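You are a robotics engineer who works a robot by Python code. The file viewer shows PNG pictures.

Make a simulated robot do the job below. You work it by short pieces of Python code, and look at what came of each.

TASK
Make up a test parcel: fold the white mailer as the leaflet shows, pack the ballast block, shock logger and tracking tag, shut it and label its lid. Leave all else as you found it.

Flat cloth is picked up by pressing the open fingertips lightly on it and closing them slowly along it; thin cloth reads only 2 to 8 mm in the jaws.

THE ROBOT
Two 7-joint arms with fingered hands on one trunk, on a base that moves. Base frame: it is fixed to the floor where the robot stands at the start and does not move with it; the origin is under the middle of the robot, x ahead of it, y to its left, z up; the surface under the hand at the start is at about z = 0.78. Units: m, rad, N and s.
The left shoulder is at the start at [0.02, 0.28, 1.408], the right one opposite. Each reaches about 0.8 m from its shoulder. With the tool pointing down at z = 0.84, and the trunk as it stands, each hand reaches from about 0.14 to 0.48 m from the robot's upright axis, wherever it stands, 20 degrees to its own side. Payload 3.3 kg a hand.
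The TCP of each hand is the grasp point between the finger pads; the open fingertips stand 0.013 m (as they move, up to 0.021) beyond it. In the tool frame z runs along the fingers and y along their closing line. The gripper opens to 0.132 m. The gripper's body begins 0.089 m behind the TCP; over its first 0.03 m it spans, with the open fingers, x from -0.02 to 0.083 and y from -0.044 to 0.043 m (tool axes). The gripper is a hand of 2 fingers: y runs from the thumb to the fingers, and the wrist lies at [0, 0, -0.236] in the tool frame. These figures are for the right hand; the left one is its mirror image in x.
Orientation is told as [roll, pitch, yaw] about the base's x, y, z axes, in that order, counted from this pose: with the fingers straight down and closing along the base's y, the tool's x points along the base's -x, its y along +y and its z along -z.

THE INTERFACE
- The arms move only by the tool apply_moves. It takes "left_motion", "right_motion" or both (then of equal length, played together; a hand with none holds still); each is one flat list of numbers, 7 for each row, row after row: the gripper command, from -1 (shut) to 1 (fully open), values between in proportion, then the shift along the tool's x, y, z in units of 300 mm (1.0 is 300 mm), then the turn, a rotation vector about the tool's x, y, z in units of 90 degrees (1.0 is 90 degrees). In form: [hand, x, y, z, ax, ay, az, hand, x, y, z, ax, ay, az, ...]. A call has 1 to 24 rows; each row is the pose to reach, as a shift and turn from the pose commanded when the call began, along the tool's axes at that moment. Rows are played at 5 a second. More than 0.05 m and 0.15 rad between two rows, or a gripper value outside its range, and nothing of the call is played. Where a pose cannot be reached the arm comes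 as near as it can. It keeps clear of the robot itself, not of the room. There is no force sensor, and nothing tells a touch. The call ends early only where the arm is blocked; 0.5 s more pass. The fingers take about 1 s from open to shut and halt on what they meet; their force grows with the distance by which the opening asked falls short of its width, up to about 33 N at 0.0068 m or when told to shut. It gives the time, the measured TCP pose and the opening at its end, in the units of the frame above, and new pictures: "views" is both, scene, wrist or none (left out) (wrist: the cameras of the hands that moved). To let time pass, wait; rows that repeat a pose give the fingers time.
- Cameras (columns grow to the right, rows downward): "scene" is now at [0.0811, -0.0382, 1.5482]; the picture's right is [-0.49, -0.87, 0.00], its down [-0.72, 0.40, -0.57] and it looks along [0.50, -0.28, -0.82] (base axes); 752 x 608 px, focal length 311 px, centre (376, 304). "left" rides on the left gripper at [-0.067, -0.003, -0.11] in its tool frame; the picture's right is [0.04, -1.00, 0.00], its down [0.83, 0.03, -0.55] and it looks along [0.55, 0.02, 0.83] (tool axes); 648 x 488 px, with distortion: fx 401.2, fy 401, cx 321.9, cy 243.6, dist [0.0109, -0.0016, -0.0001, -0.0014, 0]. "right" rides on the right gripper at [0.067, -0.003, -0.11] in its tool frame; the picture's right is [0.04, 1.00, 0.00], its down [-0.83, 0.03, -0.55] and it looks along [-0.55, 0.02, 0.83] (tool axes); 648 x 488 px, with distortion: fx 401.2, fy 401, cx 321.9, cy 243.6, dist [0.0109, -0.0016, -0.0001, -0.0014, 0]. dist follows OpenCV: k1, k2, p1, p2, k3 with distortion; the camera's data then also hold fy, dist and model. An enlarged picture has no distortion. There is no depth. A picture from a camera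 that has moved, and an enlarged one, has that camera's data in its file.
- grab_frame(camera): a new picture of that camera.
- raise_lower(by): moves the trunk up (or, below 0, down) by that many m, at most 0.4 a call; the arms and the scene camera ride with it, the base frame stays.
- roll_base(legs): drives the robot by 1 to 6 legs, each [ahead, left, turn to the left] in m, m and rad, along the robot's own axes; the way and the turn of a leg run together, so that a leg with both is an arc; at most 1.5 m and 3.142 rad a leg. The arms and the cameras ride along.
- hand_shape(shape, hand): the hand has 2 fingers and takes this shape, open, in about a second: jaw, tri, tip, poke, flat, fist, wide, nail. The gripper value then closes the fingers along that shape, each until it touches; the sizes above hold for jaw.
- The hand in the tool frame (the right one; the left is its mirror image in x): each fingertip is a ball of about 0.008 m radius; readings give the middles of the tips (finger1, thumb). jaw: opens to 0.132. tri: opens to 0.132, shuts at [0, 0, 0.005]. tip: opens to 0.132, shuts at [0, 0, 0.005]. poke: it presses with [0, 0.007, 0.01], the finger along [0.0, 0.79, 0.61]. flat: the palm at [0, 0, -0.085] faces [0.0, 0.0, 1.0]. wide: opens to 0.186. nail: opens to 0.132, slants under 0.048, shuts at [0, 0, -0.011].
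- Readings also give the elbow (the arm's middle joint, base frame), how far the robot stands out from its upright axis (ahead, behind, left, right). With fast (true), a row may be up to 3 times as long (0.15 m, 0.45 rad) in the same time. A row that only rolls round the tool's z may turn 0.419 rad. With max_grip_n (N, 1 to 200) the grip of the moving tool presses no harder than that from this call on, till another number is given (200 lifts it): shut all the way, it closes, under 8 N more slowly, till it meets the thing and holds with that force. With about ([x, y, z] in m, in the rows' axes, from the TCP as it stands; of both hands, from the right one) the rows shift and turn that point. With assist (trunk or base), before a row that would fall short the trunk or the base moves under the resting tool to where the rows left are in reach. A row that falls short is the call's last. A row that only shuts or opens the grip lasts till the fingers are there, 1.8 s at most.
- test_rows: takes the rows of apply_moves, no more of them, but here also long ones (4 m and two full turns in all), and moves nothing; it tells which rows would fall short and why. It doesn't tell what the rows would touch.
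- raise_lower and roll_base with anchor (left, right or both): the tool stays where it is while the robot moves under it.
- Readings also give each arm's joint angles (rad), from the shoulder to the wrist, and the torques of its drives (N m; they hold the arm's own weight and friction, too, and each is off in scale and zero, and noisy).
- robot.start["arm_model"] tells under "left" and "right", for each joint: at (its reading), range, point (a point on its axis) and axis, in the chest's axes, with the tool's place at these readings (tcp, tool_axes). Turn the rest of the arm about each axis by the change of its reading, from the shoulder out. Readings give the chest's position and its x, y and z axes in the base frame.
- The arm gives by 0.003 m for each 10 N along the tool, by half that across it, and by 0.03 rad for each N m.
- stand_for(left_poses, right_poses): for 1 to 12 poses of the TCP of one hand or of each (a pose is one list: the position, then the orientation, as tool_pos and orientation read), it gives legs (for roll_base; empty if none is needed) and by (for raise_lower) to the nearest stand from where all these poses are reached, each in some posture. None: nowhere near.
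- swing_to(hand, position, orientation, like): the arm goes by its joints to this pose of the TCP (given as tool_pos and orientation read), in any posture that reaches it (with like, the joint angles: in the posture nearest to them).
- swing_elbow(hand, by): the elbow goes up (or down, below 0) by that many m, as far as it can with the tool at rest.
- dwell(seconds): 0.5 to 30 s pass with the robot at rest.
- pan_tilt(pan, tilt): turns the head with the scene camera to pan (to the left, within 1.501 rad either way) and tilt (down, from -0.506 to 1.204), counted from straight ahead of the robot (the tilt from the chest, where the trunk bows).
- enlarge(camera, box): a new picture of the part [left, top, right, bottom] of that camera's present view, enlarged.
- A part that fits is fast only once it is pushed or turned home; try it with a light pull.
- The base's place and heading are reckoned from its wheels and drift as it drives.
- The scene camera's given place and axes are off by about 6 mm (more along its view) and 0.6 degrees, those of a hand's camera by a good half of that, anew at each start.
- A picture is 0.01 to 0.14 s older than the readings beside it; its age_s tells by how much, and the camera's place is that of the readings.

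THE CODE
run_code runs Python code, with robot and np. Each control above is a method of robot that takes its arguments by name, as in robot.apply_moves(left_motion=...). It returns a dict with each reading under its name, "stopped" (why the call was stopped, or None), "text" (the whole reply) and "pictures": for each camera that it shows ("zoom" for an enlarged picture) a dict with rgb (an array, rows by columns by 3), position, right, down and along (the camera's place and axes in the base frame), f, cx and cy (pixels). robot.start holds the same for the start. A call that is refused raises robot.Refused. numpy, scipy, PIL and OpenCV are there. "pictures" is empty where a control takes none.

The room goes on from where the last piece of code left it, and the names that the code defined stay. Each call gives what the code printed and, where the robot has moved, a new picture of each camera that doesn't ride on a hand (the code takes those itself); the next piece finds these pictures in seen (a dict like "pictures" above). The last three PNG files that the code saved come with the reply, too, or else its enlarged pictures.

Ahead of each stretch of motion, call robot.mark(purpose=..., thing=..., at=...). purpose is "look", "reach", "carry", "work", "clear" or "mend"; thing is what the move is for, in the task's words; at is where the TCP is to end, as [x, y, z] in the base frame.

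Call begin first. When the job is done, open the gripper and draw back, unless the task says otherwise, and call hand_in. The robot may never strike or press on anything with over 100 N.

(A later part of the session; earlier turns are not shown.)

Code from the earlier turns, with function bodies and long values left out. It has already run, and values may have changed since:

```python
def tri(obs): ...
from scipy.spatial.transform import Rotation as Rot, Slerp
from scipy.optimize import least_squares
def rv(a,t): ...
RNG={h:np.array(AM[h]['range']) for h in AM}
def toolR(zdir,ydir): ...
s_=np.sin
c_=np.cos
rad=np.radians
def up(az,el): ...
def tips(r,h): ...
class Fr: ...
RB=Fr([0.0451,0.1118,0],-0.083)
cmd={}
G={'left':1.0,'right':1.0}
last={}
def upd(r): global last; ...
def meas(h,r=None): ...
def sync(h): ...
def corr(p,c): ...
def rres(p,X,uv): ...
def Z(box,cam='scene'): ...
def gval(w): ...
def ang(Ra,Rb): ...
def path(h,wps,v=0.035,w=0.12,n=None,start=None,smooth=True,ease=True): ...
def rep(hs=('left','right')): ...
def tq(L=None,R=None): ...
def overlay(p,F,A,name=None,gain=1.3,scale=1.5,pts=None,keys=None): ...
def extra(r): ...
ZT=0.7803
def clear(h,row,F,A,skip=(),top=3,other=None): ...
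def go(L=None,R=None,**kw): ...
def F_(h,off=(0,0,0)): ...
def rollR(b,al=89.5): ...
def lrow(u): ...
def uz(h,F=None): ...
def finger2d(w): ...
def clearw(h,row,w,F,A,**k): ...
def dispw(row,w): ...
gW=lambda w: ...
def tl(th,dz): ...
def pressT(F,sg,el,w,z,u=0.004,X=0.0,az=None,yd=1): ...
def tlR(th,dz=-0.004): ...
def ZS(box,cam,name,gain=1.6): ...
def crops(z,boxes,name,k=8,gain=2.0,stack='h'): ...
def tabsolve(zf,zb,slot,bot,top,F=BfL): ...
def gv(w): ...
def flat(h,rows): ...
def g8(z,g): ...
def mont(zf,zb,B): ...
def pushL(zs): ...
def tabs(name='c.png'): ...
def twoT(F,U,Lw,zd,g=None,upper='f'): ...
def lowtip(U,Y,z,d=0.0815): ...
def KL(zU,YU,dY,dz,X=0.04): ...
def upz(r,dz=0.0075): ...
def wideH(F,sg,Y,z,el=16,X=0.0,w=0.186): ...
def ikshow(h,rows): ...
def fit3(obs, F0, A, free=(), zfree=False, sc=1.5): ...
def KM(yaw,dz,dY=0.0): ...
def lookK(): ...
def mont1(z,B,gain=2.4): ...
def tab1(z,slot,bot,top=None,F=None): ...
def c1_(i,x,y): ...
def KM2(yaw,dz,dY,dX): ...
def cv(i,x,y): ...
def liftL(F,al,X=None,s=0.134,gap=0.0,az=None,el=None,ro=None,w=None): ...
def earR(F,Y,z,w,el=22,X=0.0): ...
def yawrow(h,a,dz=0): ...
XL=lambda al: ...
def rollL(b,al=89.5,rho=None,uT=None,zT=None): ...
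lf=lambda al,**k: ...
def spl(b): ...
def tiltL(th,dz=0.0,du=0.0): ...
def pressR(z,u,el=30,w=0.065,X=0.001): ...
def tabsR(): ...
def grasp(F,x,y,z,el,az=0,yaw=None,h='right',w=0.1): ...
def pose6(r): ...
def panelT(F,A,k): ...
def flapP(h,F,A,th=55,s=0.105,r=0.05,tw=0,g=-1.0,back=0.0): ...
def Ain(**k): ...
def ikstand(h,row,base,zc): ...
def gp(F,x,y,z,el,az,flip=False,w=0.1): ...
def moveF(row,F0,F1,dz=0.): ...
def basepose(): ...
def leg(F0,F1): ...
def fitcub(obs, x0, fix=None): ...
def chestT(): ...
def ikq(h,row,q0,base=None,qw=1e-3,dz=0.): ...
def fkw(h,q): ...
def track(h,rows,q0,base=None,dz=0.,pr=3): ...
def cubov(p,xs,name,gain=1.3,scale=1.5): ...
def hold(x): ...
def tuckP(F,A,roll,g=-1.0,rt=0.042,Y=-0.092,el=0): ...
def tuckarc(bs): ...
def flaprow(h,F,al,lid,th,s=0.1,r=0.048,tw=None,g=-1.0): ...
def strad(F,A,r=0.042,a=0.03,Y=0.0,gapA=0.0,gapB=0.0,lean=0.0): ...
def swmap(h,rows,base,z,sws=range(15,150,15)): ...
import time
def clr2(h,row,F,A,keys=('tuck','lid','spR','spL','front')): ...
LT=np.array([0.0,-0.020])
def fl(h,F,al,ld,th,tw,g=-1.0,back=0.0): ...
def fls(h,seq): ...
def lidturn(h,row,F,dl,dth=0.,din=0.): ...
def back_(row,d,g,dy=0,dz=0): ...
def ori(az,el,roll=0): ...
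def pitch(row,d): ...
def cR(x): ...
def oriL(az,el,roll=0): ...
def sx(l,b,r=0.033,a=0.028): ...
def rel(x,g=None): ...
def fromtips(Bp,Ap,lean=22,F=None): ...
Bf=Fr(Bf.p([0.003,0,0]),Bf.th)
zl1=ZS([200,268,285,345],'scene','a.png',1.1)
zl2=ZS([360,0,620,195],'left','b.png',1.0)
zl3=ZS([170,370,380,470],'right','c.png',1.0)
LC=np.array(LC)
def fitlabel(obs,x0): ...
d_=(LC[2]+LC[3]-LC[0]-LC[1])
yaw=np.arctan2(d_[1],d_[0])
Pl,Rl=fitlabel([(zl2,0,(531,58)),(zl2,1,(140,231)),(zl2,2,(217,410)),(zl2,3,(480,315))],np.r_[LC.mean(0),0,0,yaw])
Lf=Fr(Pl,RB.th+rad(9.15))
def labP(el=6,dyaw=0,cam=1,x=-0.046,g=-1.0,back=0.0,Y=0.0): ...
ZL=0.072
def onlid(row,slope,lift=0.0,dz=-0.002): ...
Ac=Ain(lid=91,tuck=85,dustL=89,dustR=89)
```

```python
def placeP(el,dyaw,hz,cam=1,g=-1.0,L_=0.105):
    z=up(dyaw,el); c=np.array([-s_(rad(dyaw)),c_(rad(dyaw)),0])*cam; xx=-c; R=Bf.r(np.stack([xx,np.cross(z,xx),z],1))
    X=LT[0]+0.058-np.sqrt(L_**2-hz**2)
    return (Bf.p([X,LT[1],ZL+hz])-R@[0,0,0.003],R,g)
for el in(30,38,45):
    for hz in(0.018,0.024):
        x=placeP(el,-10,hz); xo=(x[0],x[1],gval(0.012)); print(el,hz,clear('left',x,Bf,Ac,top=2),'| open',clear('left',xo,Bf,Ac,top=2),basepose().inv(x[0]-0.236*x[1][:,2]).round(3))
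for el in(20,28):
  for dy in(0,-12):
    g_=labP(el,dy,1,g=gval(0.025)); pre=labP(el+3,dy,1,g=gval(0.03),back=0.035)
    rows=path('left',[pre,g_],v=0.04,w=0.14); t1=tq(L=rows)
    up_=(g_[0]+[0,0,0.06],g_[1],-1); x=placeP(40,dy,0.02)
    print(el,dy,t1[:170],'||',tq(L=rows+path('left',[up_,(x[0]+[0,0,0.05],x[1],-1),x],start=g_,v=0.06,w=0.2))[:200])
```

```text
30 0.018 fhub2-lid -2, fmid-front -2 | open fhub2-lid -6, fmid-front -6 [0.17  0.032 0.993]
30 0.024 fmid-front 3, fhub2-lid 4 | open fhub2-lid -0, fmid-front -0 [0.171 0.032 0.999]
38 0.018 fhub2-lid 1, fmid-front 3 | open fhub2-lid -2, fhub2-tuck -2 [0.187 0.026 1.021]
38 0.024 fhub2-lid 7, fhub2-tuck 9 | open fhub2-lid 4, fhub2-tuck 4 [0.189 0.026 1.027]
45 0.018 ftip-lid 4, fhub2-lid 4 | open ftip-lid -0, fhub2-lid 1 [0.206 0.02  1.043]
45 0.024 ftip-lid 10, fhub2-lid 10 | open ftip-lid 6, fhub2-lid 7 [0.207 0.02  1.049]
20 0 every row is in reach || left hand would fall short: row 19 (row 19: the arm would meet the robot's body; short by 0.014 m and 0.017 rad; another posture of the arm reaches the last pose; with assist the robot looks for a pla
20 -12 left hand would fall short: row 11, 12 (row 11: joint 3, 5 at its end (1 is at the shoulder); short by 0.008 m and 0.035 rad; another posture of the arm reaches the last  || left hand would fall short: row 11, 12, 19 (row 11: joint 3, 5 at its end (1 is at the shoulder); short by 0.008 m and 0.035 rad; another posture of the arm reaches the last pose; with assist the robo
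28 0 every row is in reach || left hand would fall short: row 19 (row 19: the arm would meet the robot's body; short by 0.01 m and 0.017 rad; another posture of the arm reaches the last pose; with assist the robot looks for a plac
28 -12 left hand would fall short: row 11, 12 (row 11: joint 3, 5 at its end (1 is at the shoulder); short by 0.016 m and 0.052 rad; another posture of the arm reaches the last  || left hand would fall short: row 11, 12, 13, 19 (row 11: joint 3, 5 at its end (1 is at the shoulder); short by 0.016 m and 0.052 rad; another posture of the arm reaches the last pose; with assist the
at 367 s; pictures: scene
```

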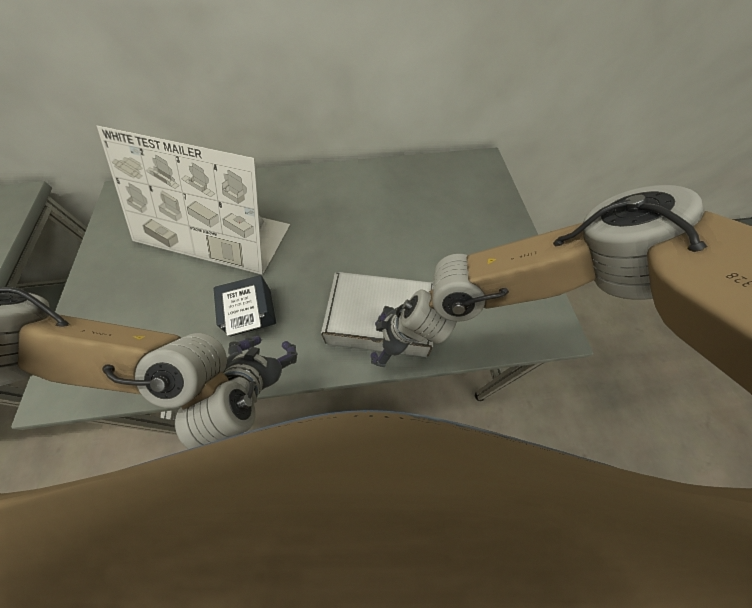

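```python
for el,dy in((22,0),(22,-6),(26,-4)):
    g_=labP(el,dy,1,g=gval(0.025)); pre=labP(el+3,dy,1,g=gval(0.03),back=0.035)
    rows=path('left',[pre,g_],v=0.04,w=0.14); t1=tq(L=rows)
    up_=(g_[0]+Lf.R@[-0.03,0,0.06],g_[1],-1); ov=placeP(22,dy,0.06); x=placeP(34,dy,0.024); xb_=(x[0]+Bf.R@[-0.035,0,0.0],x[1],0)
    print(el,dy,t1[:170],'||',tq(L=rows+path('left',[up_,ov,x],start=g_,v=0.06,w=0.2))[:200],'||',tq(L=rows+path('left',[up_,ov,x],start=g_,v=0.06,w=0.2)+[xb_])[:200])
    _=track('left',rows+path('left',[up_,ov,x],start=g_,v=0.04,w=0.14),last['left_joint angles'],pr=6)
```

```text
22 0 every row is in reach || left hand would fall short: row 18, 19, 20 (row 18: the arm would meet the robot's body; short by 0.048 m and 0.07 rad; the last pose is in reach with the trunk moved by -0.05 m; with assist the robot || left hand would fall short: row 18, 19, 20, 21 (row 18: the arm would meet the robot's body; short by 0.048 m and 0.07 rad; the last pose is in reach with the trunk moved by -0.05 m; with assist the r
   0 [ 0.8   0.55 -1.86  2.11 -0.85 -1.67  0.82] e 0.0000
   6 [ 0.82  0.35 -2.18  1.71 -0.89 -1.8   0.45] e 0.0000
   12 [ 0.79  0.31 -2.22  1.55 -1.02 -1.93  0.33] e 0.0000
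   18 [ 0.87 -0.17 -2.31  1.33 -0.88 -1.73  0.04] e 0.0000
max err 0.0001 min margin 0.01 j2 max step 0.23
22 -6 left hand would fall short: row 12 (row 12: joint 3 at its end (1 is at the shoulder); short by 0.012 m and 0.017 rad; another posture of the arm reaches the last pose; w || left hand would fall short: row 12, 18, 19, 20, 21 (row 12: joint 3 at its end (1 is at the shoulder); short by 0.012 m and 0.017 rad; another posture of the arm reaches the last pose; with assist the || left hand would fall short: row 12, 18, 19, 20, 21, 22 (row 12: joint 3 at its end (1 is at the shoulder); short by 0.012 m and 0.017 rad; another posture of the arm reaches the last pose; with assist
   0 [ 0.81  0.54 -1.87  2.11 -0.86 -1.67  0.84] e 0.0000
   6 [ 0.87  0.35 -2.24  1.76 -0.96 -1.79  0.61] e 0.0000
   12 [ 0.81  0.16 -2.49  1.34 -1.21 -1.78  0.71] e 0.0000
   18 [ 0.88 -0.08 -2.34  1.43 -1.12 -1.79  0.3 ] e 0.0000
   24 [ 0.94 -0.27 -2.44  1.23 -0.15 -1.29 -0.7 ] e 0.0000
max err 0.0081 min margin 0.00 j3 max step 0.30
26 -4 left hand would fall short: row 11 (row 11: joint 3 at its end (1 is at the shoulder); short by 0.007 m and 0.017 rad; another posture of the arm reaches the last pose; w || left hand would fall short: row 11, 17, 18, 19, 20 (row 11: joint 3 at its end (1 is at the shoulder); short by 0.007 m and 0.017 rad; the last pose is in reach with the trunk moved by -0.05 m; with a || left hand would fall short: row 11, 17, 18, 19, 20, 21 (row 11: joint 3 at its end (1 is at the shoulder); short by 0.007 m and 0.017 rad; the last pose is in reach with the trunk moved by -0.05 m; wi
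   0 [ 0.81  0.55 -1.87  2.11 -0.86 -1.67  0.83] e 0.0000
   6 [ 0.88  0.36 -2.23  1.76 -1.01 -1.75  0.57] e 0.0000
   12 [ 0.85  0.33 -2.27  1.62 -1.13 -1.87  0.42] e 0.0000
   18 [ 0.91 -0.18 -2.36  1.37 -1.03 -1.69  0.2 ] e 0.0000
max err 0.0045 min margin 0.00 j3 max step 0.29
at 367 s; pictures: scene
```

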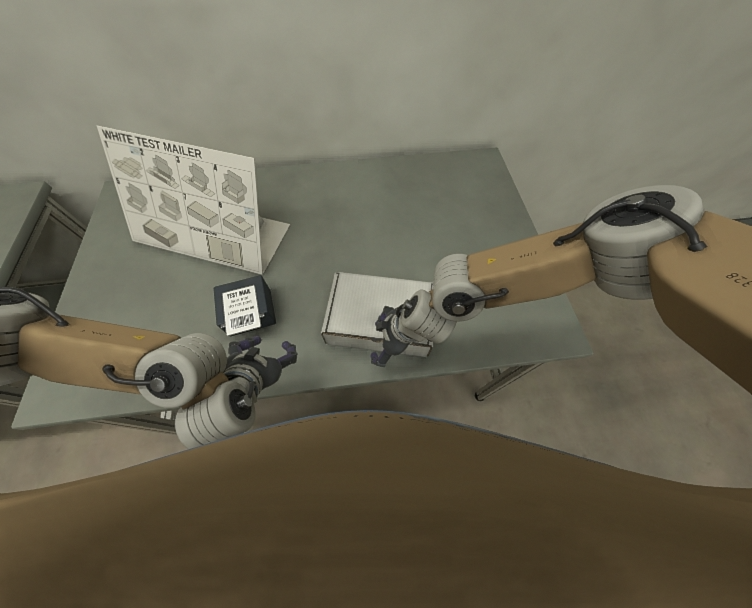

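```python
def pinP(z,el=65,az=50,X=0.04,w=0.03):
    # right hand, both fingertips level, closing line across the label
    zd=up(0,el); R=Bf.r(toolR(zd,[0,1,0])); R=rv(Bf.R[:,0],0)@R
    return (Bf.p([LT[0]+X,LT[1],ZL+0.008+z])-R@[0,0,0.005],R,gval(w))
def pinS(z,el=55,X=0.04,w=0.0):
    R=Bf.r(toolR(up(70,el),[-s_(rad(70)),c_(rad(70)),0])); return (Bf.p([LT[0]+X,LT[1],ZL+0.008+z])-R@[0,0,0.005],R,gval(w))
S=basepose(); zc=last['chest position'][2]
g_=labP(22,0,1); pre=labP(25,0,1,g=gval(0.03),back=0.035); rows=path('left',[pre,g_],v=0.04,w=0.14); q1=track('left',rows,last['left_joint angles'],pr=0); print(q1.round(2))
up_=(g_[0]+Lf.R@[-0.03,0,0.06],g_[1],-1); qu,_=ikq('left',up_,q1)
for bx,by,bt,dz in((-0.07,-0.05,0,0),(-0.07,-0.05,0,-0.1),(-0.06,-0.12,0,-0.1),(-0.05,-0.10,-10,-0.1),(-0.08,-0.0,-10,-0.12),(-0.05,-0.10,0,-0.05)):
    S3=Fr(S.p([bx,by,0]),S.th+rad(bt)); u3=moveF(up_,S,S3,dz*0)
    q3,_=ikq('left',u3,qu,S3,dz=dz); print((bx,by,bt,dz),end=' L '); x=placeP(34,0,0.024)
    qe=track('left',path('left',[placeP(22,0,0.06),x],start=u3),q3,S3,dz,pr=0); print('     ',qe.round(2),'wrist',S3.inv(x[0]-0.236*x[1][:,2]).round(2),end=' R ')
    qr,e=ikq('right',pinS(0),last['right_joint angles'],S3,dz=dz); print(qr.round(2),round(e,4))
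```

```text
max err 0.0001 min margin 0.06 j3 max step 0.17
[ 0.79  0.1  -2.5   1.21 -1.03 -1.66  0.59]
(-0.07, -0.05, 0, 0) L max err 0.0010 min margin 0.00 j3 max step 0.41
      [ 0.97 -0.13 -2.34  1.16 -0.01 -1.17 -0.87] wrist [0.24 0.05 1.01] R [ 1.01 -0.23 -2.54  0.21 -0.03  0.47  0.24] 0.0062
(-0.07, -0.05, 0, -0.1) L max err 0.0113 min margin 0.00 j6 max step 0.21
      [ 1.15  0.   -2.04  1.58 -0.53 -1.37 -0.64] wrist [0.24 0.05 1.01] R [ 1.3   0.08 -1.9   0.93 -0.53  0.1  -0.17] 0.0
(-0.06, -0.12, 0, -0.1) L max err 0.0101 min margin 0.00 j6 max step 0.24
      [ 1.29  0.07 -2.22  1.78 -0.79 -1.38 -0.2 ] wrist [0.23 0.12 1.01] R [ 1.27 -0.15 -1.89  0.71 -0.56  0.1  -0.14] 0.0
(-0.05, -0.1, -10, -0.1) L max err 0.0103 min margin 0.00 j3 max step 0.22
      [ 1.1   0.31 -2.07  1.92 -0.47 -1.62 -0.61] wrist [0.2  0.13 1.01] R [ 1.28 -0.4  -2.32  0.48 -0.32  0.4   0.12] 0.0037
(-0.08, -0.0, -10, -0.12) L max err 0.0147 min margin 0.00 j3 max step 0.15
      [ 1.01  0.11 -1.84  1.63 -0.24 -1.55 -1.04] wrist [0.25 0.04 1.01] R [ 1.36 -0.17 -2.16  0.57 -0.42  0.48 -0.11] 0.0001
(-0.05, -0.1, 0, -0.05) L max err 0.0001 min margin 0.00 j6 max step 0.13
      [ 1.22 -0.1  -2.4   1.57 -0.65 -1.32 -0.14] wrist [0.22 0.1  1.01] R [ 1.16 -0.14 -1.96  0.64 -0.45  0.13 -0.18] 0.0
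at 367 s; pictures: none, as the robot has not moved
```

```python
q=np.array(last['left_joint angles'])
pre=labP(22,-8,1,g=gval(0.03),back=0.05)
for seed in([-0.3,0.2,-0.3,1.3,0.5,0.3,0],[0.0,0.5,-0.9,1.4,1.0,-0.3,-1.0],[0.2,0.6,-1.2,1.4,1.0,-1.0,-1.5]):
    qt,e=ikq('left',pre,seed); print(qt.round(2),round(e,4),'elbow',basepose().inv(fkw('left',qt)[2][3]).round(2))
    print('   ',[tuple(basepose().inv(fkw('left',q+(qt-q)*u)[0]).round(2)) for u in np.linspace(0,1,6)])
    g_=labP(20,-8,1); up_=(g_[0]+Lf.R@[-0.03,0,0.06],g_[1],-1); x=placeP(34,-8,0.024)
    _=track('left',path('left',[g_,up_,placeP(20,-8,0.055),x],start=pre),qt,pr=5)
print(basepose().inv(Lf.p([-0.058,0,0])))
```

```text
[-0.3   0.39 -0.94  1.45  1.03 -0.07 -2.6 ] 0.0 elbow [-0.05  0.38  1.12]
    [(np.float64(0.29), np.float64(0.2), np.float64(0.94)), (np.float64(0.24), np.float64(0.13), np.float64(0.88)), (np.float64(0.24), np.float64(0.06), np.float64(0.86)), (np.float64(0.29), np.float64(0.05), np.float64(0.86)), (np.float64(0.34), np.float64(0.14), np.float64(0.86)), (np.float64(0.31), np.float64(0.29), np.float64(0.87))]
   0 [-0.25  0.36 -0.92  1.37  1.   -0.05 -2.57] e 0.0000
   5 [-0.16  0.36 -1.15  1.56  1.13 -0.19 -2.75] e 0.0000
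   10 [ 0.1   0.06 -1.46  1.22  1.13 -0.3  -2.71] e 0.0000
   15 [ 0.21 -0.09 -1.48  1.11  0.89 -0.59 -2.66] e 0.0000
max err 0.0000 min margin 0.23 j7 max step 0.15
[-0.2   0.44 -1.14  1.41  1.16 -0.17 -2.52] 0.0 elbow [-0.02  0.39  1.12]
    [(np.float64(0.29), np.float64(0.2), np.float64(0.94)), (np.float64(0.24), np.float64(0.14), np.float64(0.88)), (np.float64(0.24), np.float64(0.08), np.float64(0.85)), (np.float64(0.29), np.float64(0.08), np.float64(0.85)), (np.float64(0.33), np.float64(0.16), np.float64(0.85)), (np.float64(0.31), np.float64(0.29), np.float64(0.87))]
   0 [-0.16  0.41 -1.11  1.33  1.12 -0.15 -2.47] e 0.0000
   5 [-0.15  0.36 -1.17  1.55  1.15 -0.2  -2.75] e 0.0000
   10 [ 0.1   0.06 -1.46  1.22  1.13 -0.3  -2.71] e 0.0000
   15 [ 0.21 -0.09 -1.48  1.11  0.89 -0.59 -2.66] e 0.0000
max err 0.0000 min margin 0.23 j7 max step 0.15
[-0.17  0.45 -1.21  1.4   1.21 -0.2  -2.49] 0.0 elbow [-0.02  0.39  1.12]
    [(np.float64(0.29), np.float64(0.2), np.float64(0.94)), (np.float64(0.24), np.float64(0.15), np.float64(0.88)), (np.float64(0.24), np.float64(0.09), np.float64(0.85)), (np.float64(0.28), np.float64(0.09), np.float64(0.84)), (np.float64(0.32), np.float64(0.16), np.float64(0.84)), (np.float64(0.31), np.float64(0.29), np.float64(0.87))]
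   0 [-0.14  0.42 -1.16  1.32  1.15 -0.17 -2.45] e 0.0000
   5 [-0.15  0.36 -1.17  1.55  1.15 -0.2  -2.74] e 0.0000
   10 [ 0.1   0.06 -1.46  1.22  1.13 -0.3  -2.71] e 0.0000
   15 [ 0.21 -0.09 -1.48  1.11  0.89 -0.59 -2.66] e 0.0000
max err 0.0000 min margin 0.23 j7 max step 0.15
[0.3525 0.2962 0.8528]
at 367 s; pictures: none, as the robot has not moved
```

```python
C,Rc=chestT(); P0_,R0_=fkw('left',q)[:2]
qq=q.copy()
for j5 in np.arange(-1.4,1.45,0.25)[np.r_[2:12]]:
    def f(x):
        z=np.r_[x[:4],j5,x[4:]]; P,R,_=fkw('left',z); return np.r_[P-P0_,0.2*Rot.from_matrix(R@R0_.T).as_rotvec()]
    s=least_squares(f,np.r_[qq[:4],qq[5:]]); qq=np.r_[s.x[:4],j5,s.x[4:]]; print(qq.round(2),round(s.cost,7),basepose().inv(fkw('left',qq)[2][3]).round(2))
pre=labP(24,-8,-1,g=gval(0.03),back=0.055)
for seed in([-0.3,0.2,-0.3,1.3,0.5,0.3,0.5],[-0.1,0.5,-1.2,1.4,1.2,-0.3,0.6]):
    qt,e=ikq('left',pre,seed); print(qt.round(2),round(e,4))
    for u in np.linspace(0,1,9):
        P,R,_=fkw('left',q+(qt-q)*u); print('  ',basepose().inv(P).round(2),clear('left',(P,R,gval(0.04)),Bf,Ac,top=2))
```

```text
[ 0.78  0.56 -1.82  2.15 -0.9  -1.67  0.91] 0.0 [0.2  0.42 1.2 ]
[ 0.9   0.54 -2.01  2.16 -0.65 -1.65  0.82] 0.0 [0.22 0.41 1.22]
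[ 1.    0.51 -2.18  2.17 -0.4  -1.64  0.72] 0.0 [0.23 0.41 1.23]
[ 1.09  0.45 -2.34  2.17 -0.15 -1.64  0.62] 0.0 [0.25 0.4  1.25]
[ 1.16  0.38 -2.49  2.17  0.1  -1.64  0.53] 0.0 [0.26 0.38 1.26]
[ 1.2   0.3  -2.63  2.17  0.35 -1.64  0.43] 0.0 [0.27 0.36 1.27]
[ 1.24  0.21 -2.76  2.16  0.6  -1.65  0.33] 0.0 [0.28 0.34 1.27]
[ 1.25  0.11 -2.89  2.15  0.85 -1.67  0.24] 0.0 [0.29 0.31 1.27]
[ 1.25  0.   -3.01  2.14  1.1  -1.69  0.15] 0.0 [0.29 0.28 1.27]
[ 1.24 -0.12 -3.14  2.12  1.35 -1.72  0.07] 0.0 [0.28 0.25 1.27]
[-0.52  0.17 -0.43  1.59  0.58  0.06  0.23] 0.0
   [0.29 0.2  0.94] ftip-sideL 104, ftip-front 105
   [0.25 0.14 0.91] ftip-front 97, ftip-feL 100
   [0.23 0.06 0.9 ] ttip-table 98, ftip-front 104
   [0.23 0.   0.91] ftip-front 98, ttip-table 105
   [ 0.27 -0.02  0.93] ttip-front 80, tdist-front 87
   [ 0.31 -0.01  0.93] ttip-front 51, ttip-tuck 57
   [0.35 0.06 0.92] ttip-front 30, tdist-front 32
   [0.35 0.17 0.9 ] ttip-sideL 37, ttip-spL 38
   [0.31 0.29 0.88] thub1-table 55, thub2-table 57
[-0.23  0.46 -1.12  1.49  1.14 -0.21  0.58] 0.0
   [0.29 0.2  0.94] ftip-sideL 104, ftip-front 105
   [0.25 0.17 0.9 ] ftip-front 93, ftip-feL 93
   [0.23 0.13 0.87] ttip-table 72, tdist-table 80
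   [0.23 0.09 0.86] ttip-table 58, tdist-table 66
   [0.25 0.07 0.85] ttip-table 48, tdist-table 53
   [0.28 0.08 0.85] ftip-front 27, fdist-front 33
   [0.31 0.13 0.85] ftip-sideL 12, ftip-front 13
   [0.32 0.2  0.86] thub2-table 44, ttip-table 45
   [0.31 0.29 0.88] thub1-table 55, thub2-table 57
at 367 s; pictures: none, as the robot has not moved
```

```python
import io,contextlib
def trk(h,rows,q0,base,dz):
    q=np.array(q0,float); mm=9; em=0; jj=0
    for x in rows:
        q,e=ikq(h,x,q,base,qw=1.5e-3,dz=dz); m=np.minimum(q-RNG[h][:,0],RNG[h][:,1]-q); em=max(em,e)
        if m.min()<mm: mm=m.min(); jj=m.argmin()+1
    return round(mm,2),jj,round(em,3),q
cur=cmd['left']+(G['left'],); t0=time.time()
for bx,by in((-0.06,0.0),(-0.06,-0.08),(-0.1,-0.05)):
  for dz in(0,-0.06,-0.12):
    S3=Fr(S.p([bx,by,0]),S.th); c3=moveF(cur,S,S3,dz); out=[]
    for el,elc in((22,28),(30,34)):
        g_=labP(el,0,1); rows=[c3]+path('left',[labP(el+3,0,1,back=0.035),g_,(g_[0]+Lf.R@[-0.02,0,0.07],g_[1],-1),placeP(elc,0,0.07),placeP(38,0,0.022)],start=c3,v=0.07,w=0.25)
        out.append(trk('left',rows,last['left_joint angles'],S3,dz)[:3])
    qr,e=ikq('right',pinS(0),last['right_joint angles'],S3,dz=dz)
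    print(bx,by,dz,out,'R j4 %.2f e %.3f'%(qr[3],e))
print(time.time()-t0)
```

```text
-0.06 0.0 0 [(np.float64(0.09), np.int64(3), np.float64(0.0)), (np.float64(0.08), np.int64(3), np.float64(0.0))] R j4 0.57 e 0.000
-0.06 0.0 -0.06 [(np.float64(0.18), np.int64(6), np.float64(0.0)), (np.float64(0.21), np.int64(2), np.float64(0.0))] R j4 0.97 e 0.000
-0.06 0.0 -0.12 [(np.float64(0.12), np.int64(6), np.float64(0.0)), (np.float64(0.23), np.int64(6), np.float64(0.0))] R j4 1.19 e 0.000
-0.06 -0.08 0 [(np.float64(0.0), np.int64(3), np.float64(0.015)), (np.float64(0.0), np.int64(3), np.float64(0.02))] R j4 0.21 e 0.008
-0.06 -0.08 -0.06 [(np.float64(0.09), np.int64(3), np.float64(0.0)), (np.float64(0.0), np.int64(3), np.float64(0.004))] R j4 0.70 e 0.000
-0.06 -0.08 -0.12 [(np.float64(0.2), np.int64(6), np.float64(0.0)), (np.float64(0.22), np.int64(3), np.float64(0.0))] R j4 0.98 e 0.000
-0.1 -0.05 0 [(np.float64(0.0), np.int64(3), np.float64(0.016)), (np.float64(0.0), np.int64(3), np.float64(0.0))] R j4 0.20 e 0.026
-0.1 -0.05 -0.06 [(np.float64(0.02), np.int64(3), np.float64(0.0)), (np.float64(0.0), np.int64(3), np.float64(0.004))] R j4 0.27 e 0.001
-0.1 -0.05 -0.12 [(np.float64(0.3), np.int64(6), np.float64(0.0)), (np.float64(0.23), np.int64(3), np.float64(0.0))] R j4 0.72 e 0.000
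12.318416357040405
at 367 s; pictures: none, as the robot has not moved
```

```python
S=basepose(); S3=Fr(S.p([-0.08,-0.02,0]),S.th)
hov=pinS(0.085,w=0.02); hov=(hov[0]+Bf.R@[-0.01,-0.075,0],hov[1],hov[2]); h0=moveF(hov,S3,S)
c=cmd['right']
Rw=path('right',[(c[0]+[0,0,0.035],c[1],G['right']),h0],v=0.03)
print(tq(R=Rw))
robot.mark(purpose='clear',thing='lid of the white mailer',at=[float(v) for v in h0[0]])
r=go(R=Rw,views='both'); A_=Ain(lid=90.3,tuck=85)
pl=corr(robot.grab_frame(camera='left')['pictures']['left'],'left'); overlay(pl,Bf,A_,'l.png',keys=('lid',))
zs=Z([290,230,460,390]); overlay(zs,Bf,A_,'c.png',scale=1.5,keys=('lid',)); za=ZS([40,100,240,250],'left','a.png',1.2)
```

```text
every row is in reach
right RB [ 0.5134 -0.0639  0.954 ] err mm [-0.9  1.3  1. ] rot [-0.012  0.002 -0.002] w 0.0193 
   q [1.304, 0.391, -1.915, 1.203, -0.482, 0.065, -0.251] tau [10.8, 0.3, 3.31, 0.32, 0.62, 0.05, -0.05] tips [[0.0002, 0.0166, 0.0048], [0.0004, -0.0179, 0.0047]]
t 369.5 chest [0.0813, 0.2127, 1.3888]
at 369 s; pictures: scene, l.png, c.png, a.png
```

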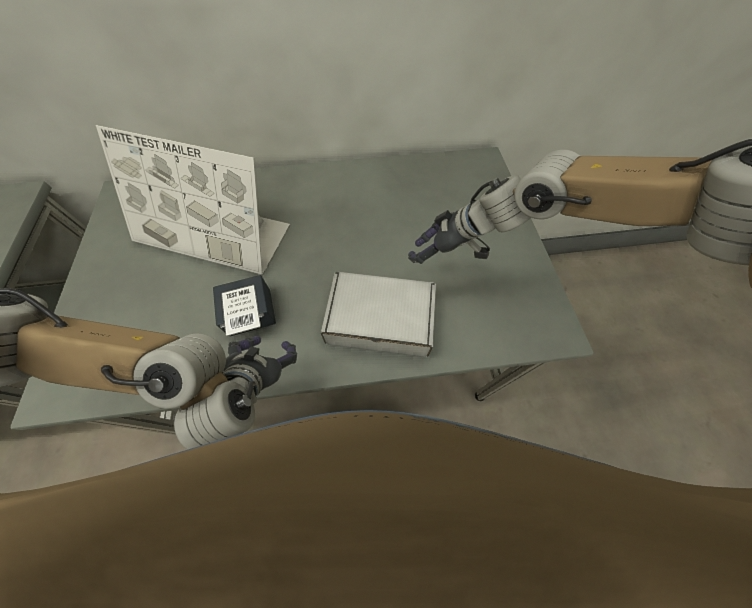

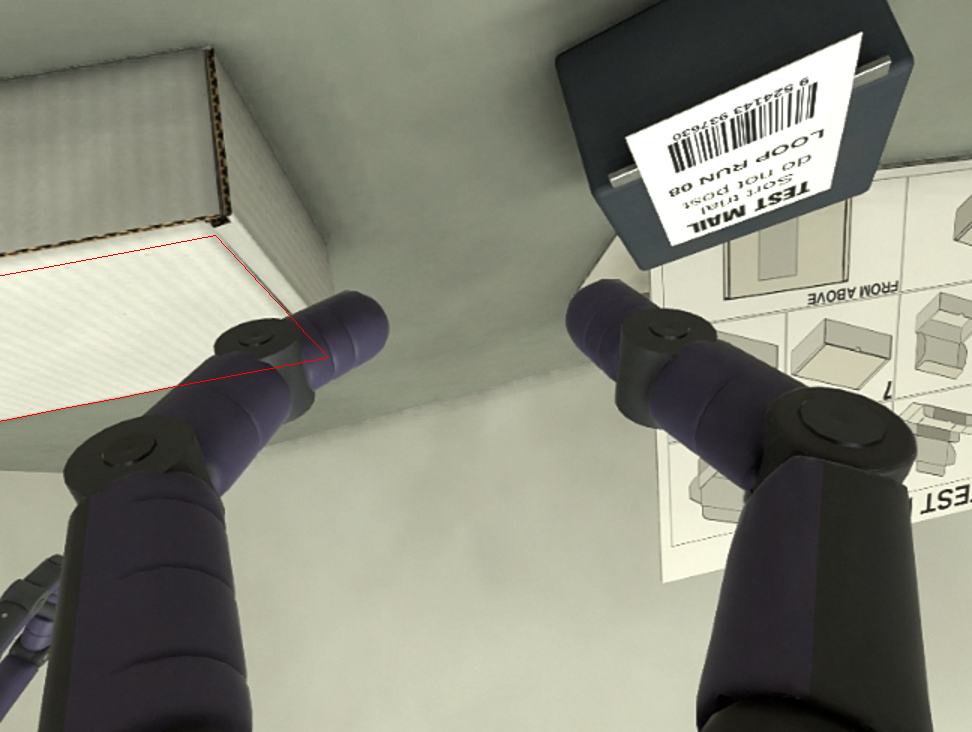

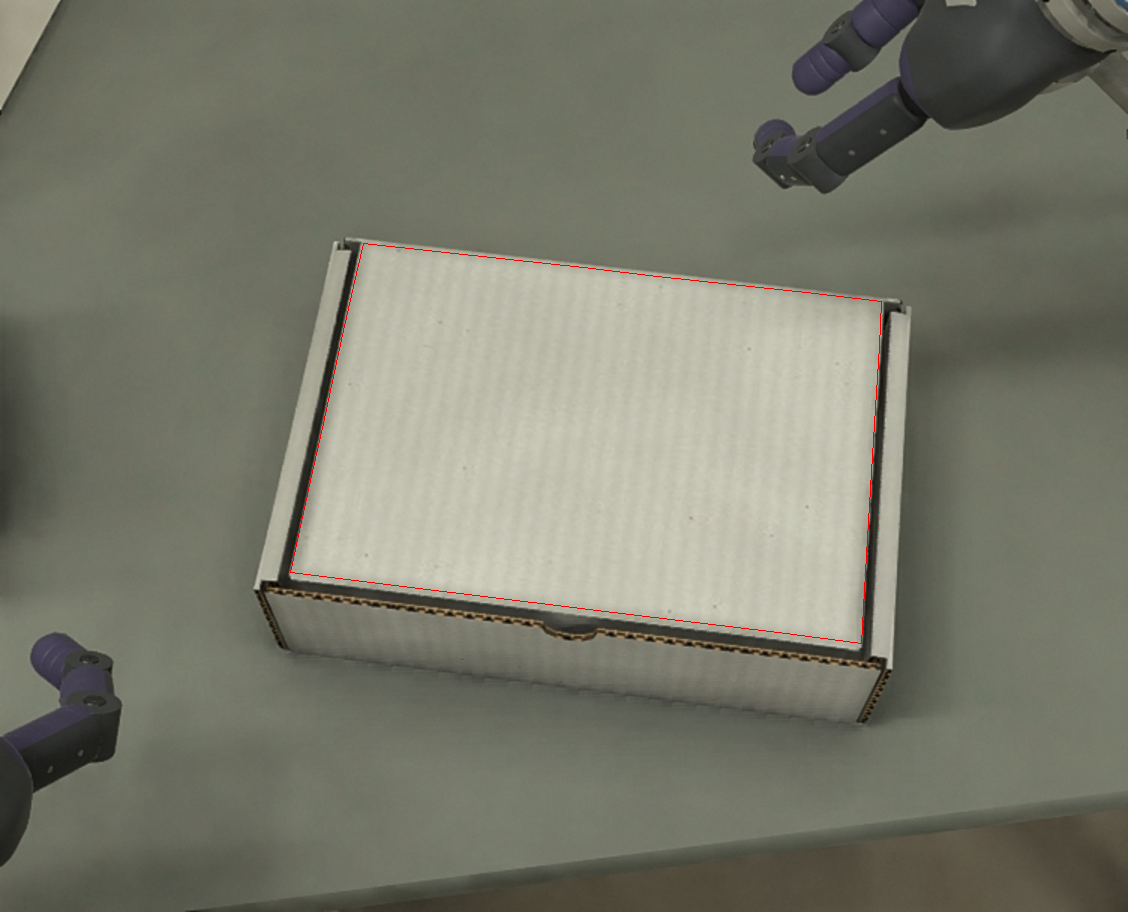

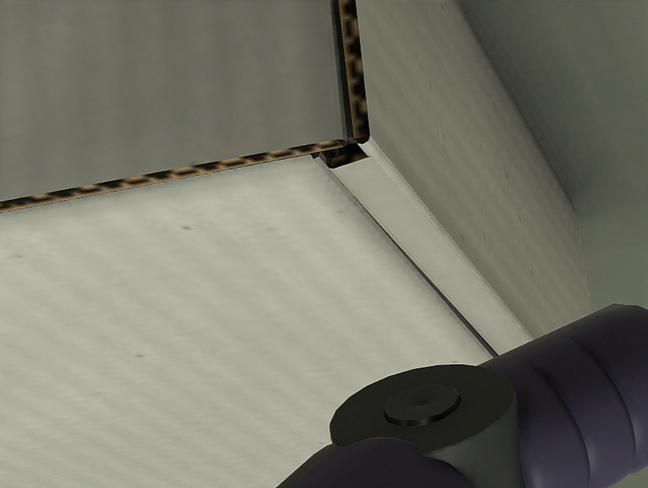

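```python
robot.mark(purpose='reach',thing='label',at=[float(v) for v in Lf.p([-0.046,0,0])])
r=upd(robot.roll_base(legs=[leg(basepose(),S3)])); print(r['stopped'],extra(r))
r=upd(robot.raise_lower(by=-0.10,anchor='both')); print(r['stopped'],extra(r),r['chest position'])
sync('left'); sync('right'); rep()
pl=corr(robot.grab_frame(camera='left')['pictures']['left'],'left'); pr=corr(robot.grab_frame(camera='right')['pictures']['right'],'right'); ps=corr(robot.grab_frame(camera='scene')['pictures']['scene'],'scene')
def LCn(F,R=None): return F.p(np.array([[-0.058,0.038,0],[-0.058,-0.038,0],[0.058,-0.038,0],[0.058,0.038,0]]))
overlay(pl,Bf,A_,'l.png',keys=('lid',),pts=LCn(Lf)); overlay(pr,Bf,A_,'r.png',keys=('lid',),pts=LCn(Lf)); overlay(ps,Bf,A_,'s.png',keys=('lid',),pts=LCn(Lf))
```

```text
None []
None ['left hand out of reach, approached as far as the arm can: row 1'] [0.0018, 0.2099, 1.332]
left RB [0.2604 0.2518 0.938 ] err mm [0. 0. 0.] rot [0. 0. 0.] w 0.0393 
   q [0.641, 0.7, -1.578, 2.382, -0.576, -1.756, 0.372] tau [6.49, 0.76, 2.53, 4.09, 0.33, -0.27, 0.03] tips [[-0.0002, 0.0283, 0.0046], [0.0002, -0.0272, 0.0049]]
right RB [ 0.4349 -0.0746  0.9546] err mm [0. 0. 0.] rot [0. 0. 0.] w 0.0202 
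   q [1.429, 0.457, -1.869, 1.368, -0.595, 0.037, -0.169] tau [10.66, 0.22, 3.41, -0.33, 0.77, 0.09, -0.09] tips [[0.0003, 0.0178, 0.0058], [0.0004, -0.0179, 0.0047]]
at 373 s; pictures: scene, l.png, r.png, s.png
```

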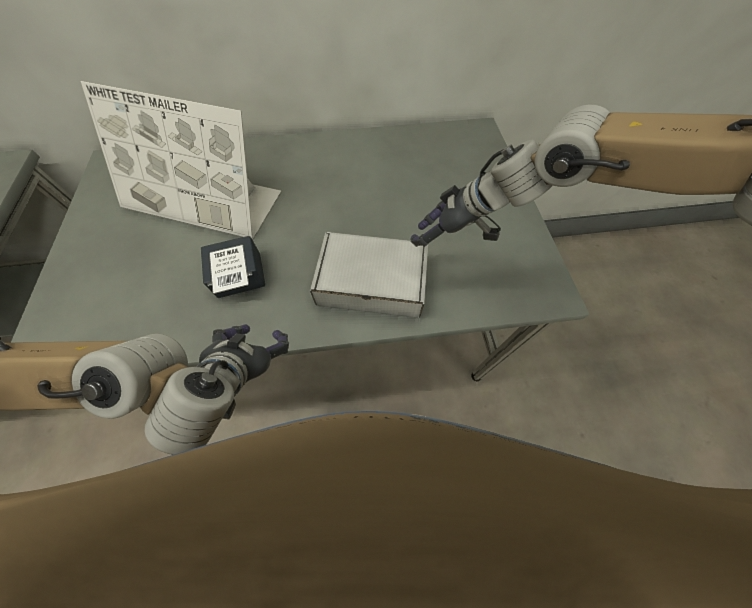

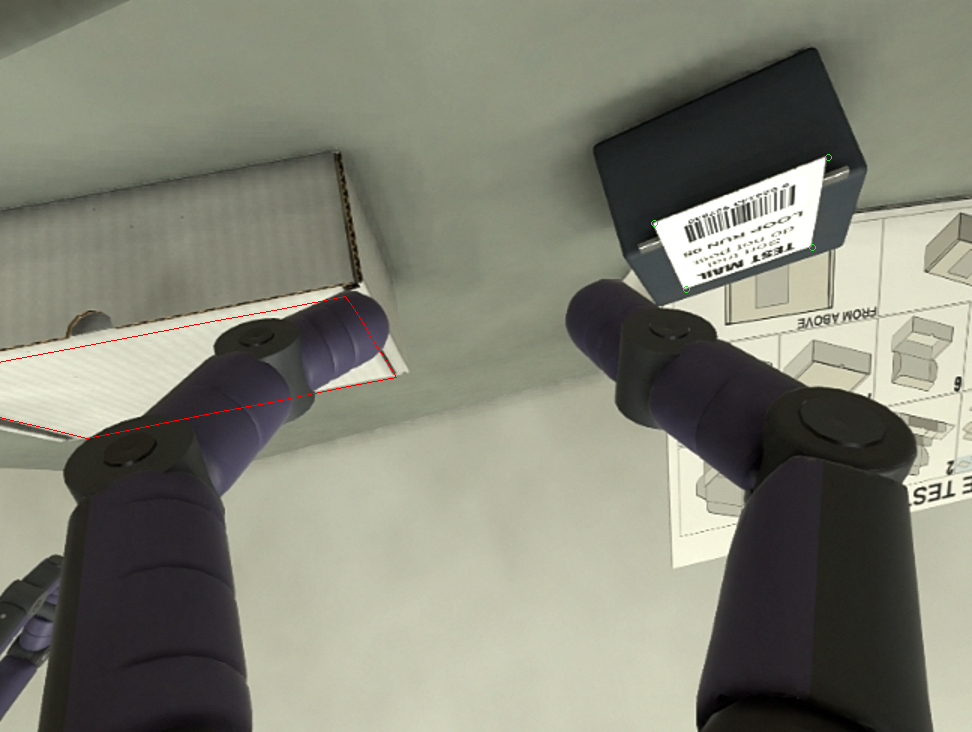

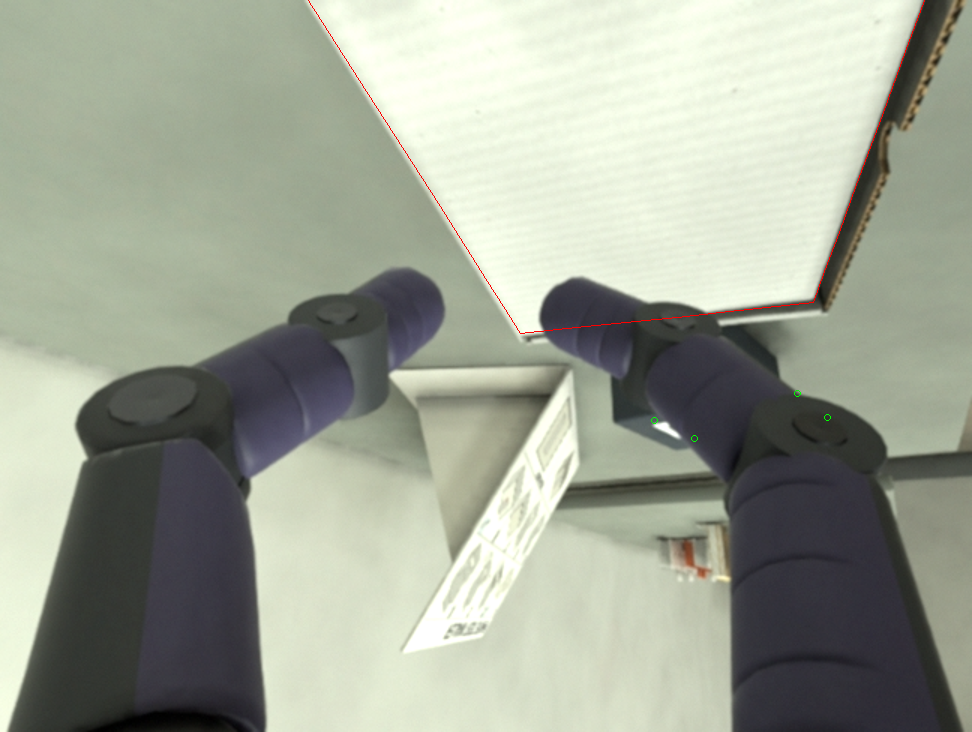

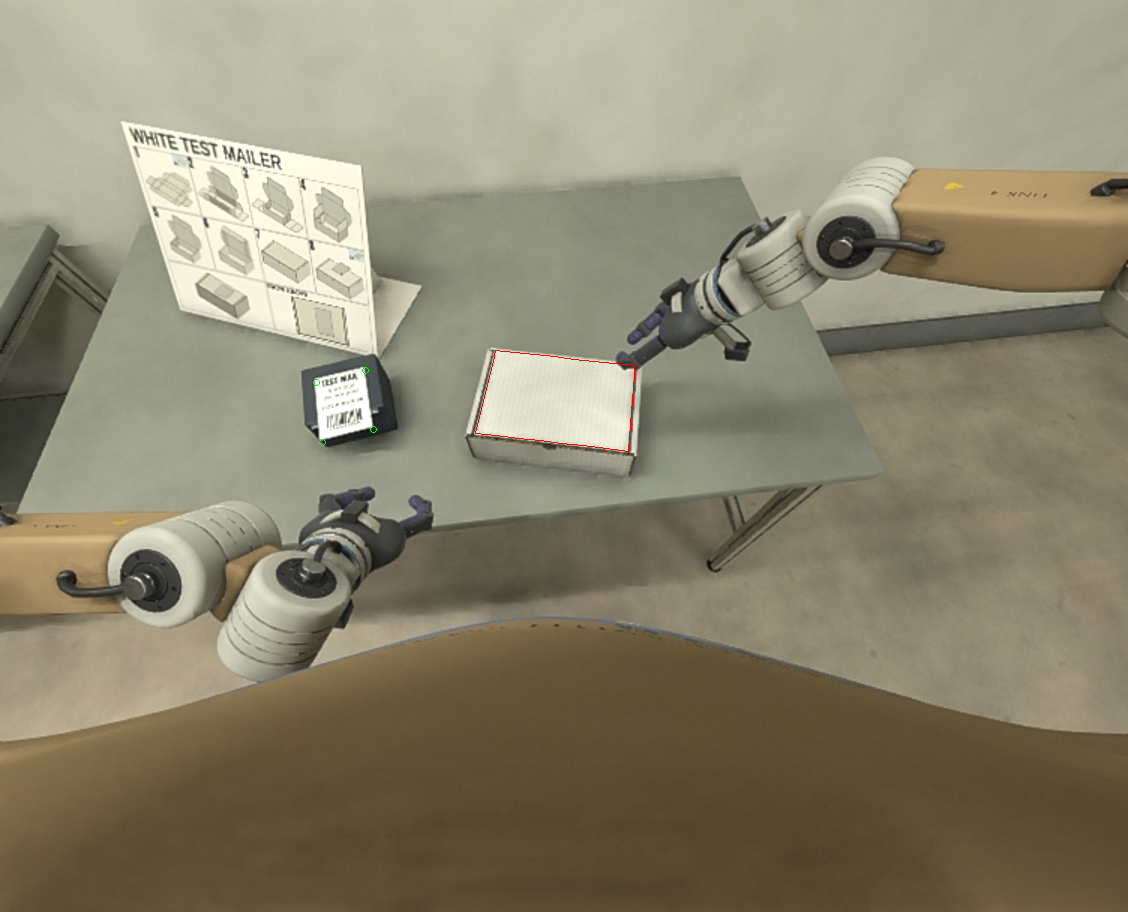

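```python
for el,elc,elp in((12,20,34),(18,24,36),(24,28,38)):
    g_=labP(el,0,1,g=gval(0.025)); pre=labP(el+3,0,1,g=gval(0.03),back=0.035)
    rows=path('left',[pre,g_],v=0.04,w=0.14); t1=tq(L=rows)
    up_=(g_[0]+Lf.R@[-0.02,0,0.06],g_[1],-1); ov=placeP(elc,0,0.065); x=placeP(elp,0,0.022); xb_=(x[0]+Bf.R@[-0.04,0,0.0],x[1],0)
    print(el,t1[:170],'||',tq(L=rows+path('left',[up_,ov,x],start=g_,v=0.06,w=0.2)+[xb_])[:260])
print(tq(R=[pinS(0.0)]))
```

```text
12 every row is in reach || every row is in reach
18 every row is in reach || every row is in reach
24 every row is in reach || every row is in reach
every row is in reach
at 373 s; pictures: scene
```

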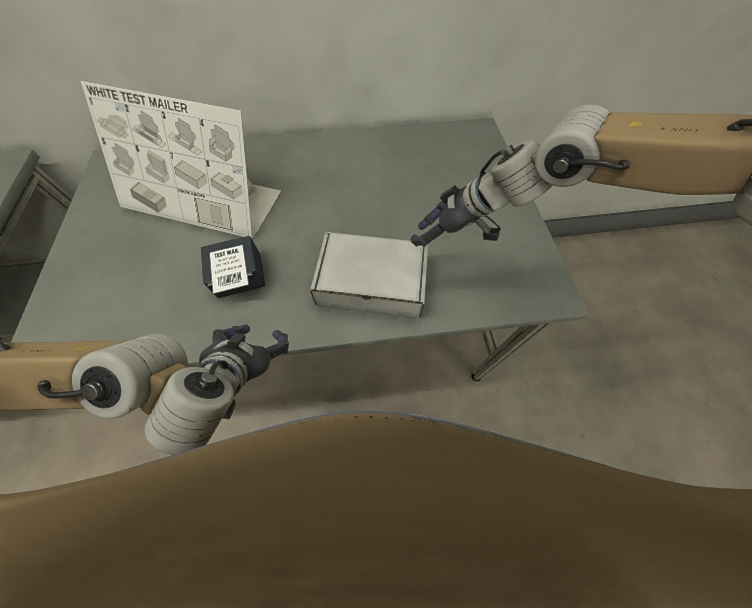

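```python
EL=15
pre=labP(EL+1,0,1,g=gval(0.028),back=0.03)
Lw=path('left',[pre],v=0.03,w=0.125); print(len(Lw),[clear('left',x,Bf,Ac,top=1) for x in Lw[::2]])
r=go(L=Lw,views='both')
pl=corr(r['pictures']['left'],'left'); overlay(pl,Bf,A_,'l.png',keys=('lid',),pts=LCn(Lf)); print(Lf.inv(tips(last,'left')))
zs=Z([180,220,300,340]); overlay(zs,Bf,A_,'c.png',scale=1.2,keys=('lid',),pts=np.r_[LCn(Lf),tips(last,'left')])
```

```text
12 ['ftip-table 137', 'ftip-table 117', 'ftip-table 100', 'fhub2-table 82', 'fhub1-table 60', 'fhub1-table 39']
left RB [0.3885 0.3452 0.862 ] err mm [-1.3  1.  -0.4] rot [-0.002  0.     0.004] w 0.0277 
   q [0.92, 0.272, -2.33, 1.421, -1.098, -1.831, 0.492] tau [8.88, -0.92, 1.87, 1.11, -0.15, -0.76, 0.06] tips [[0.0001, 0.0218, 0.0058], [-0.0008, -0.0233, 0.0052]]
t 376.3 chest [0.0023, 0.2094, 1.3319]
[[-0.0812  0.001  -0.0133]
 [-0.0693  0.002   0.0302]]
at 376 s; pictures: scene, l.png, c.png
```

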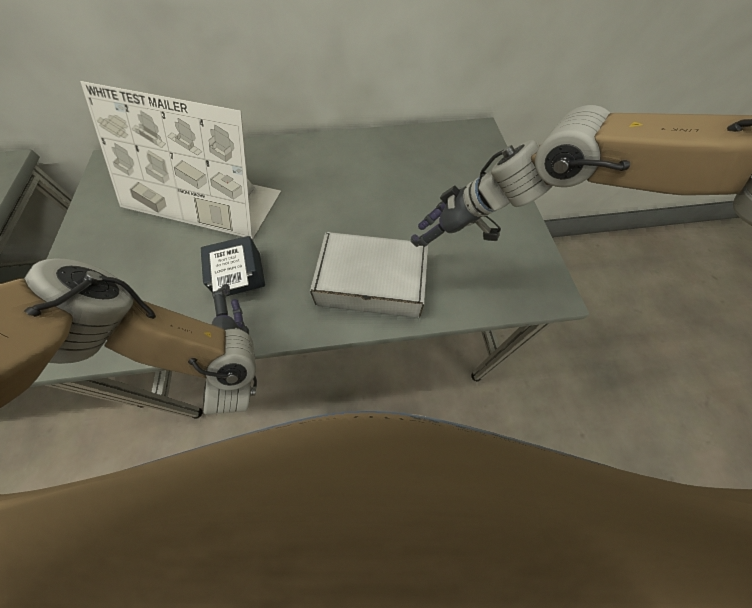

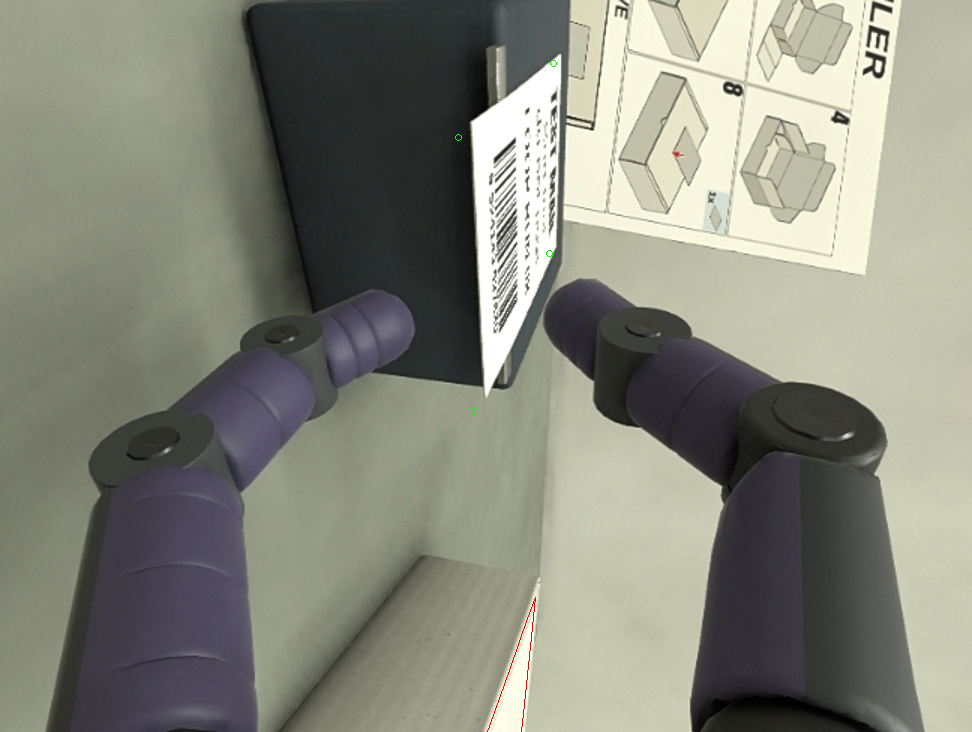

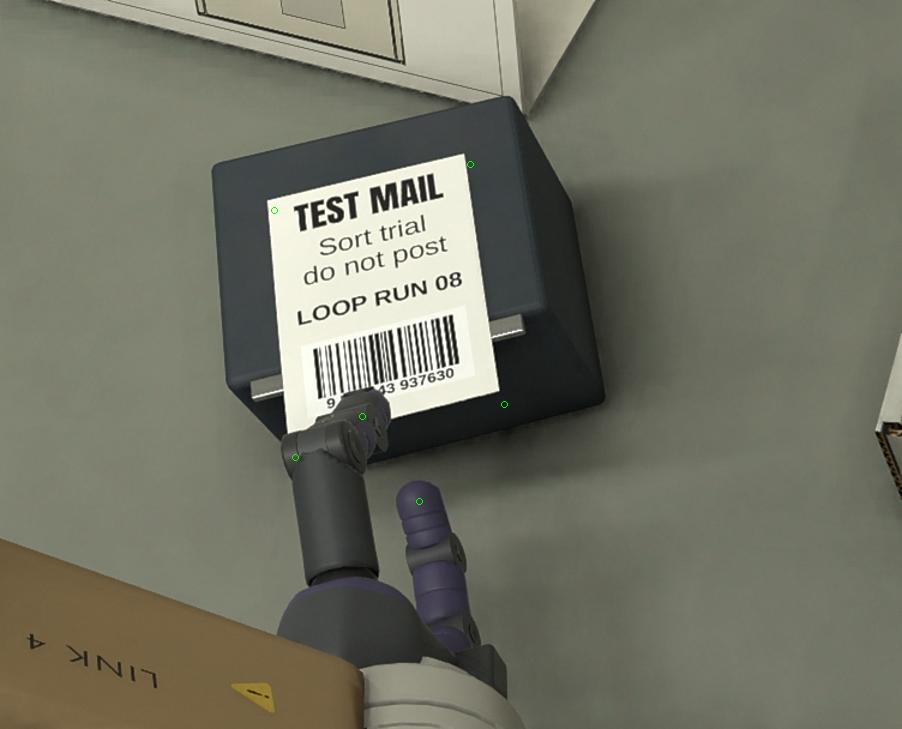

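```python
zl2=ZS([200,20,520,280],'left','b.png',1.0); ZS([390,30,500,160],'left','a.png',1.0)
```

```text
at 376 s; pictures: b.png, a.png
```

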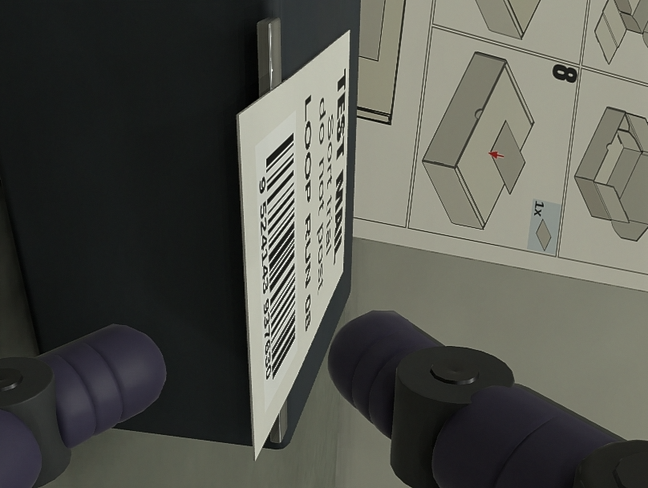

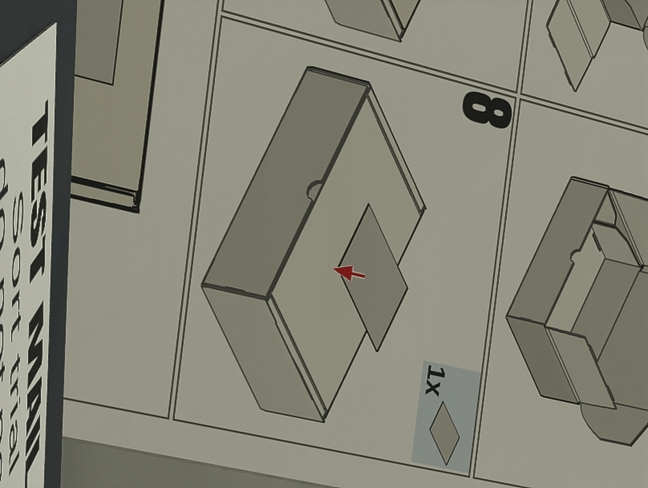

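```python
Pl,Rl=fitlabel([(zl2,0,(238,114)),(zl2,1,(256,459)),(zl2,2,(343,272)),(zl2,3,(350,30))],np.r_[Lf.o,0,0,Lf.th]); print(Lf.inv(Pl),Rot.from_matrix(Lf.R.T@Rl).as_euler('xyz',degrees=True),Lf.inv(Pl+Rl@[-0.058,0,0]))
ne=Pl+Rl@[-0.058,0,0]; yaw=np.arctan2(Rl[1,0],Rl[0,0]); Lf=Fr(ne+[0.058*c_(yaw),0.058*s_(yaw),0],yaw)
eo=cmd['left'][0]-meas('left')[0]
def cL(x): return (x[0]+eo,x[1],x[2])
ga=cL(labP(EL,0,1,x=-0.0455,g=gval(0.018)))
Lw=path('left',[ga],n=4)+[(ga[0],ga[1],gval(0.006)),(ga[0],ga[1],-1.0)]
r=go(L=Lw,max_grip_n=10,views='wrist'); print(Lf.inv(tips(last,'left')),F_('left'))
pl=corr(r['pictures']['left'],'left'); overlay(pl,Bf,A_,'l.png',keys=('lid',),pts=LCn(Lf))
```

```text
res mm [ 0.1 -0.2 -0.1  0.3  0.1 -0.4 -0.1  0.4]
[0.0035 0.0022 0.0023] [-0.3207  0.0718 -0.3056] [-0.0545  0.0025  0.0023]
left RB [0.4228 0.3523 0.8567] err mm [-0.4  1.3 -0.1] rot [ 0.    -0.003 -0.005] w 0.0 
   q [0.99, 0.164, -2.534, 1.292, -1.042, -1.656, 0.592] tau [8.7, -0.61, 1.3, 1.22, -0.32, -0.45, -0.02] tips [[-0.0002, 0.006, 0.0043], [0.0002, -0.0066, 0.0038]]
t 378.9 chest [0.0029, 0.2095, 1.3317]
[[-0.0468  0.0004 -0.0053]
 [-0.044  -0.      0.007 ]] [-1.2 -0.8  0.2]
at 379 s; pictures: scene, l.png
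```

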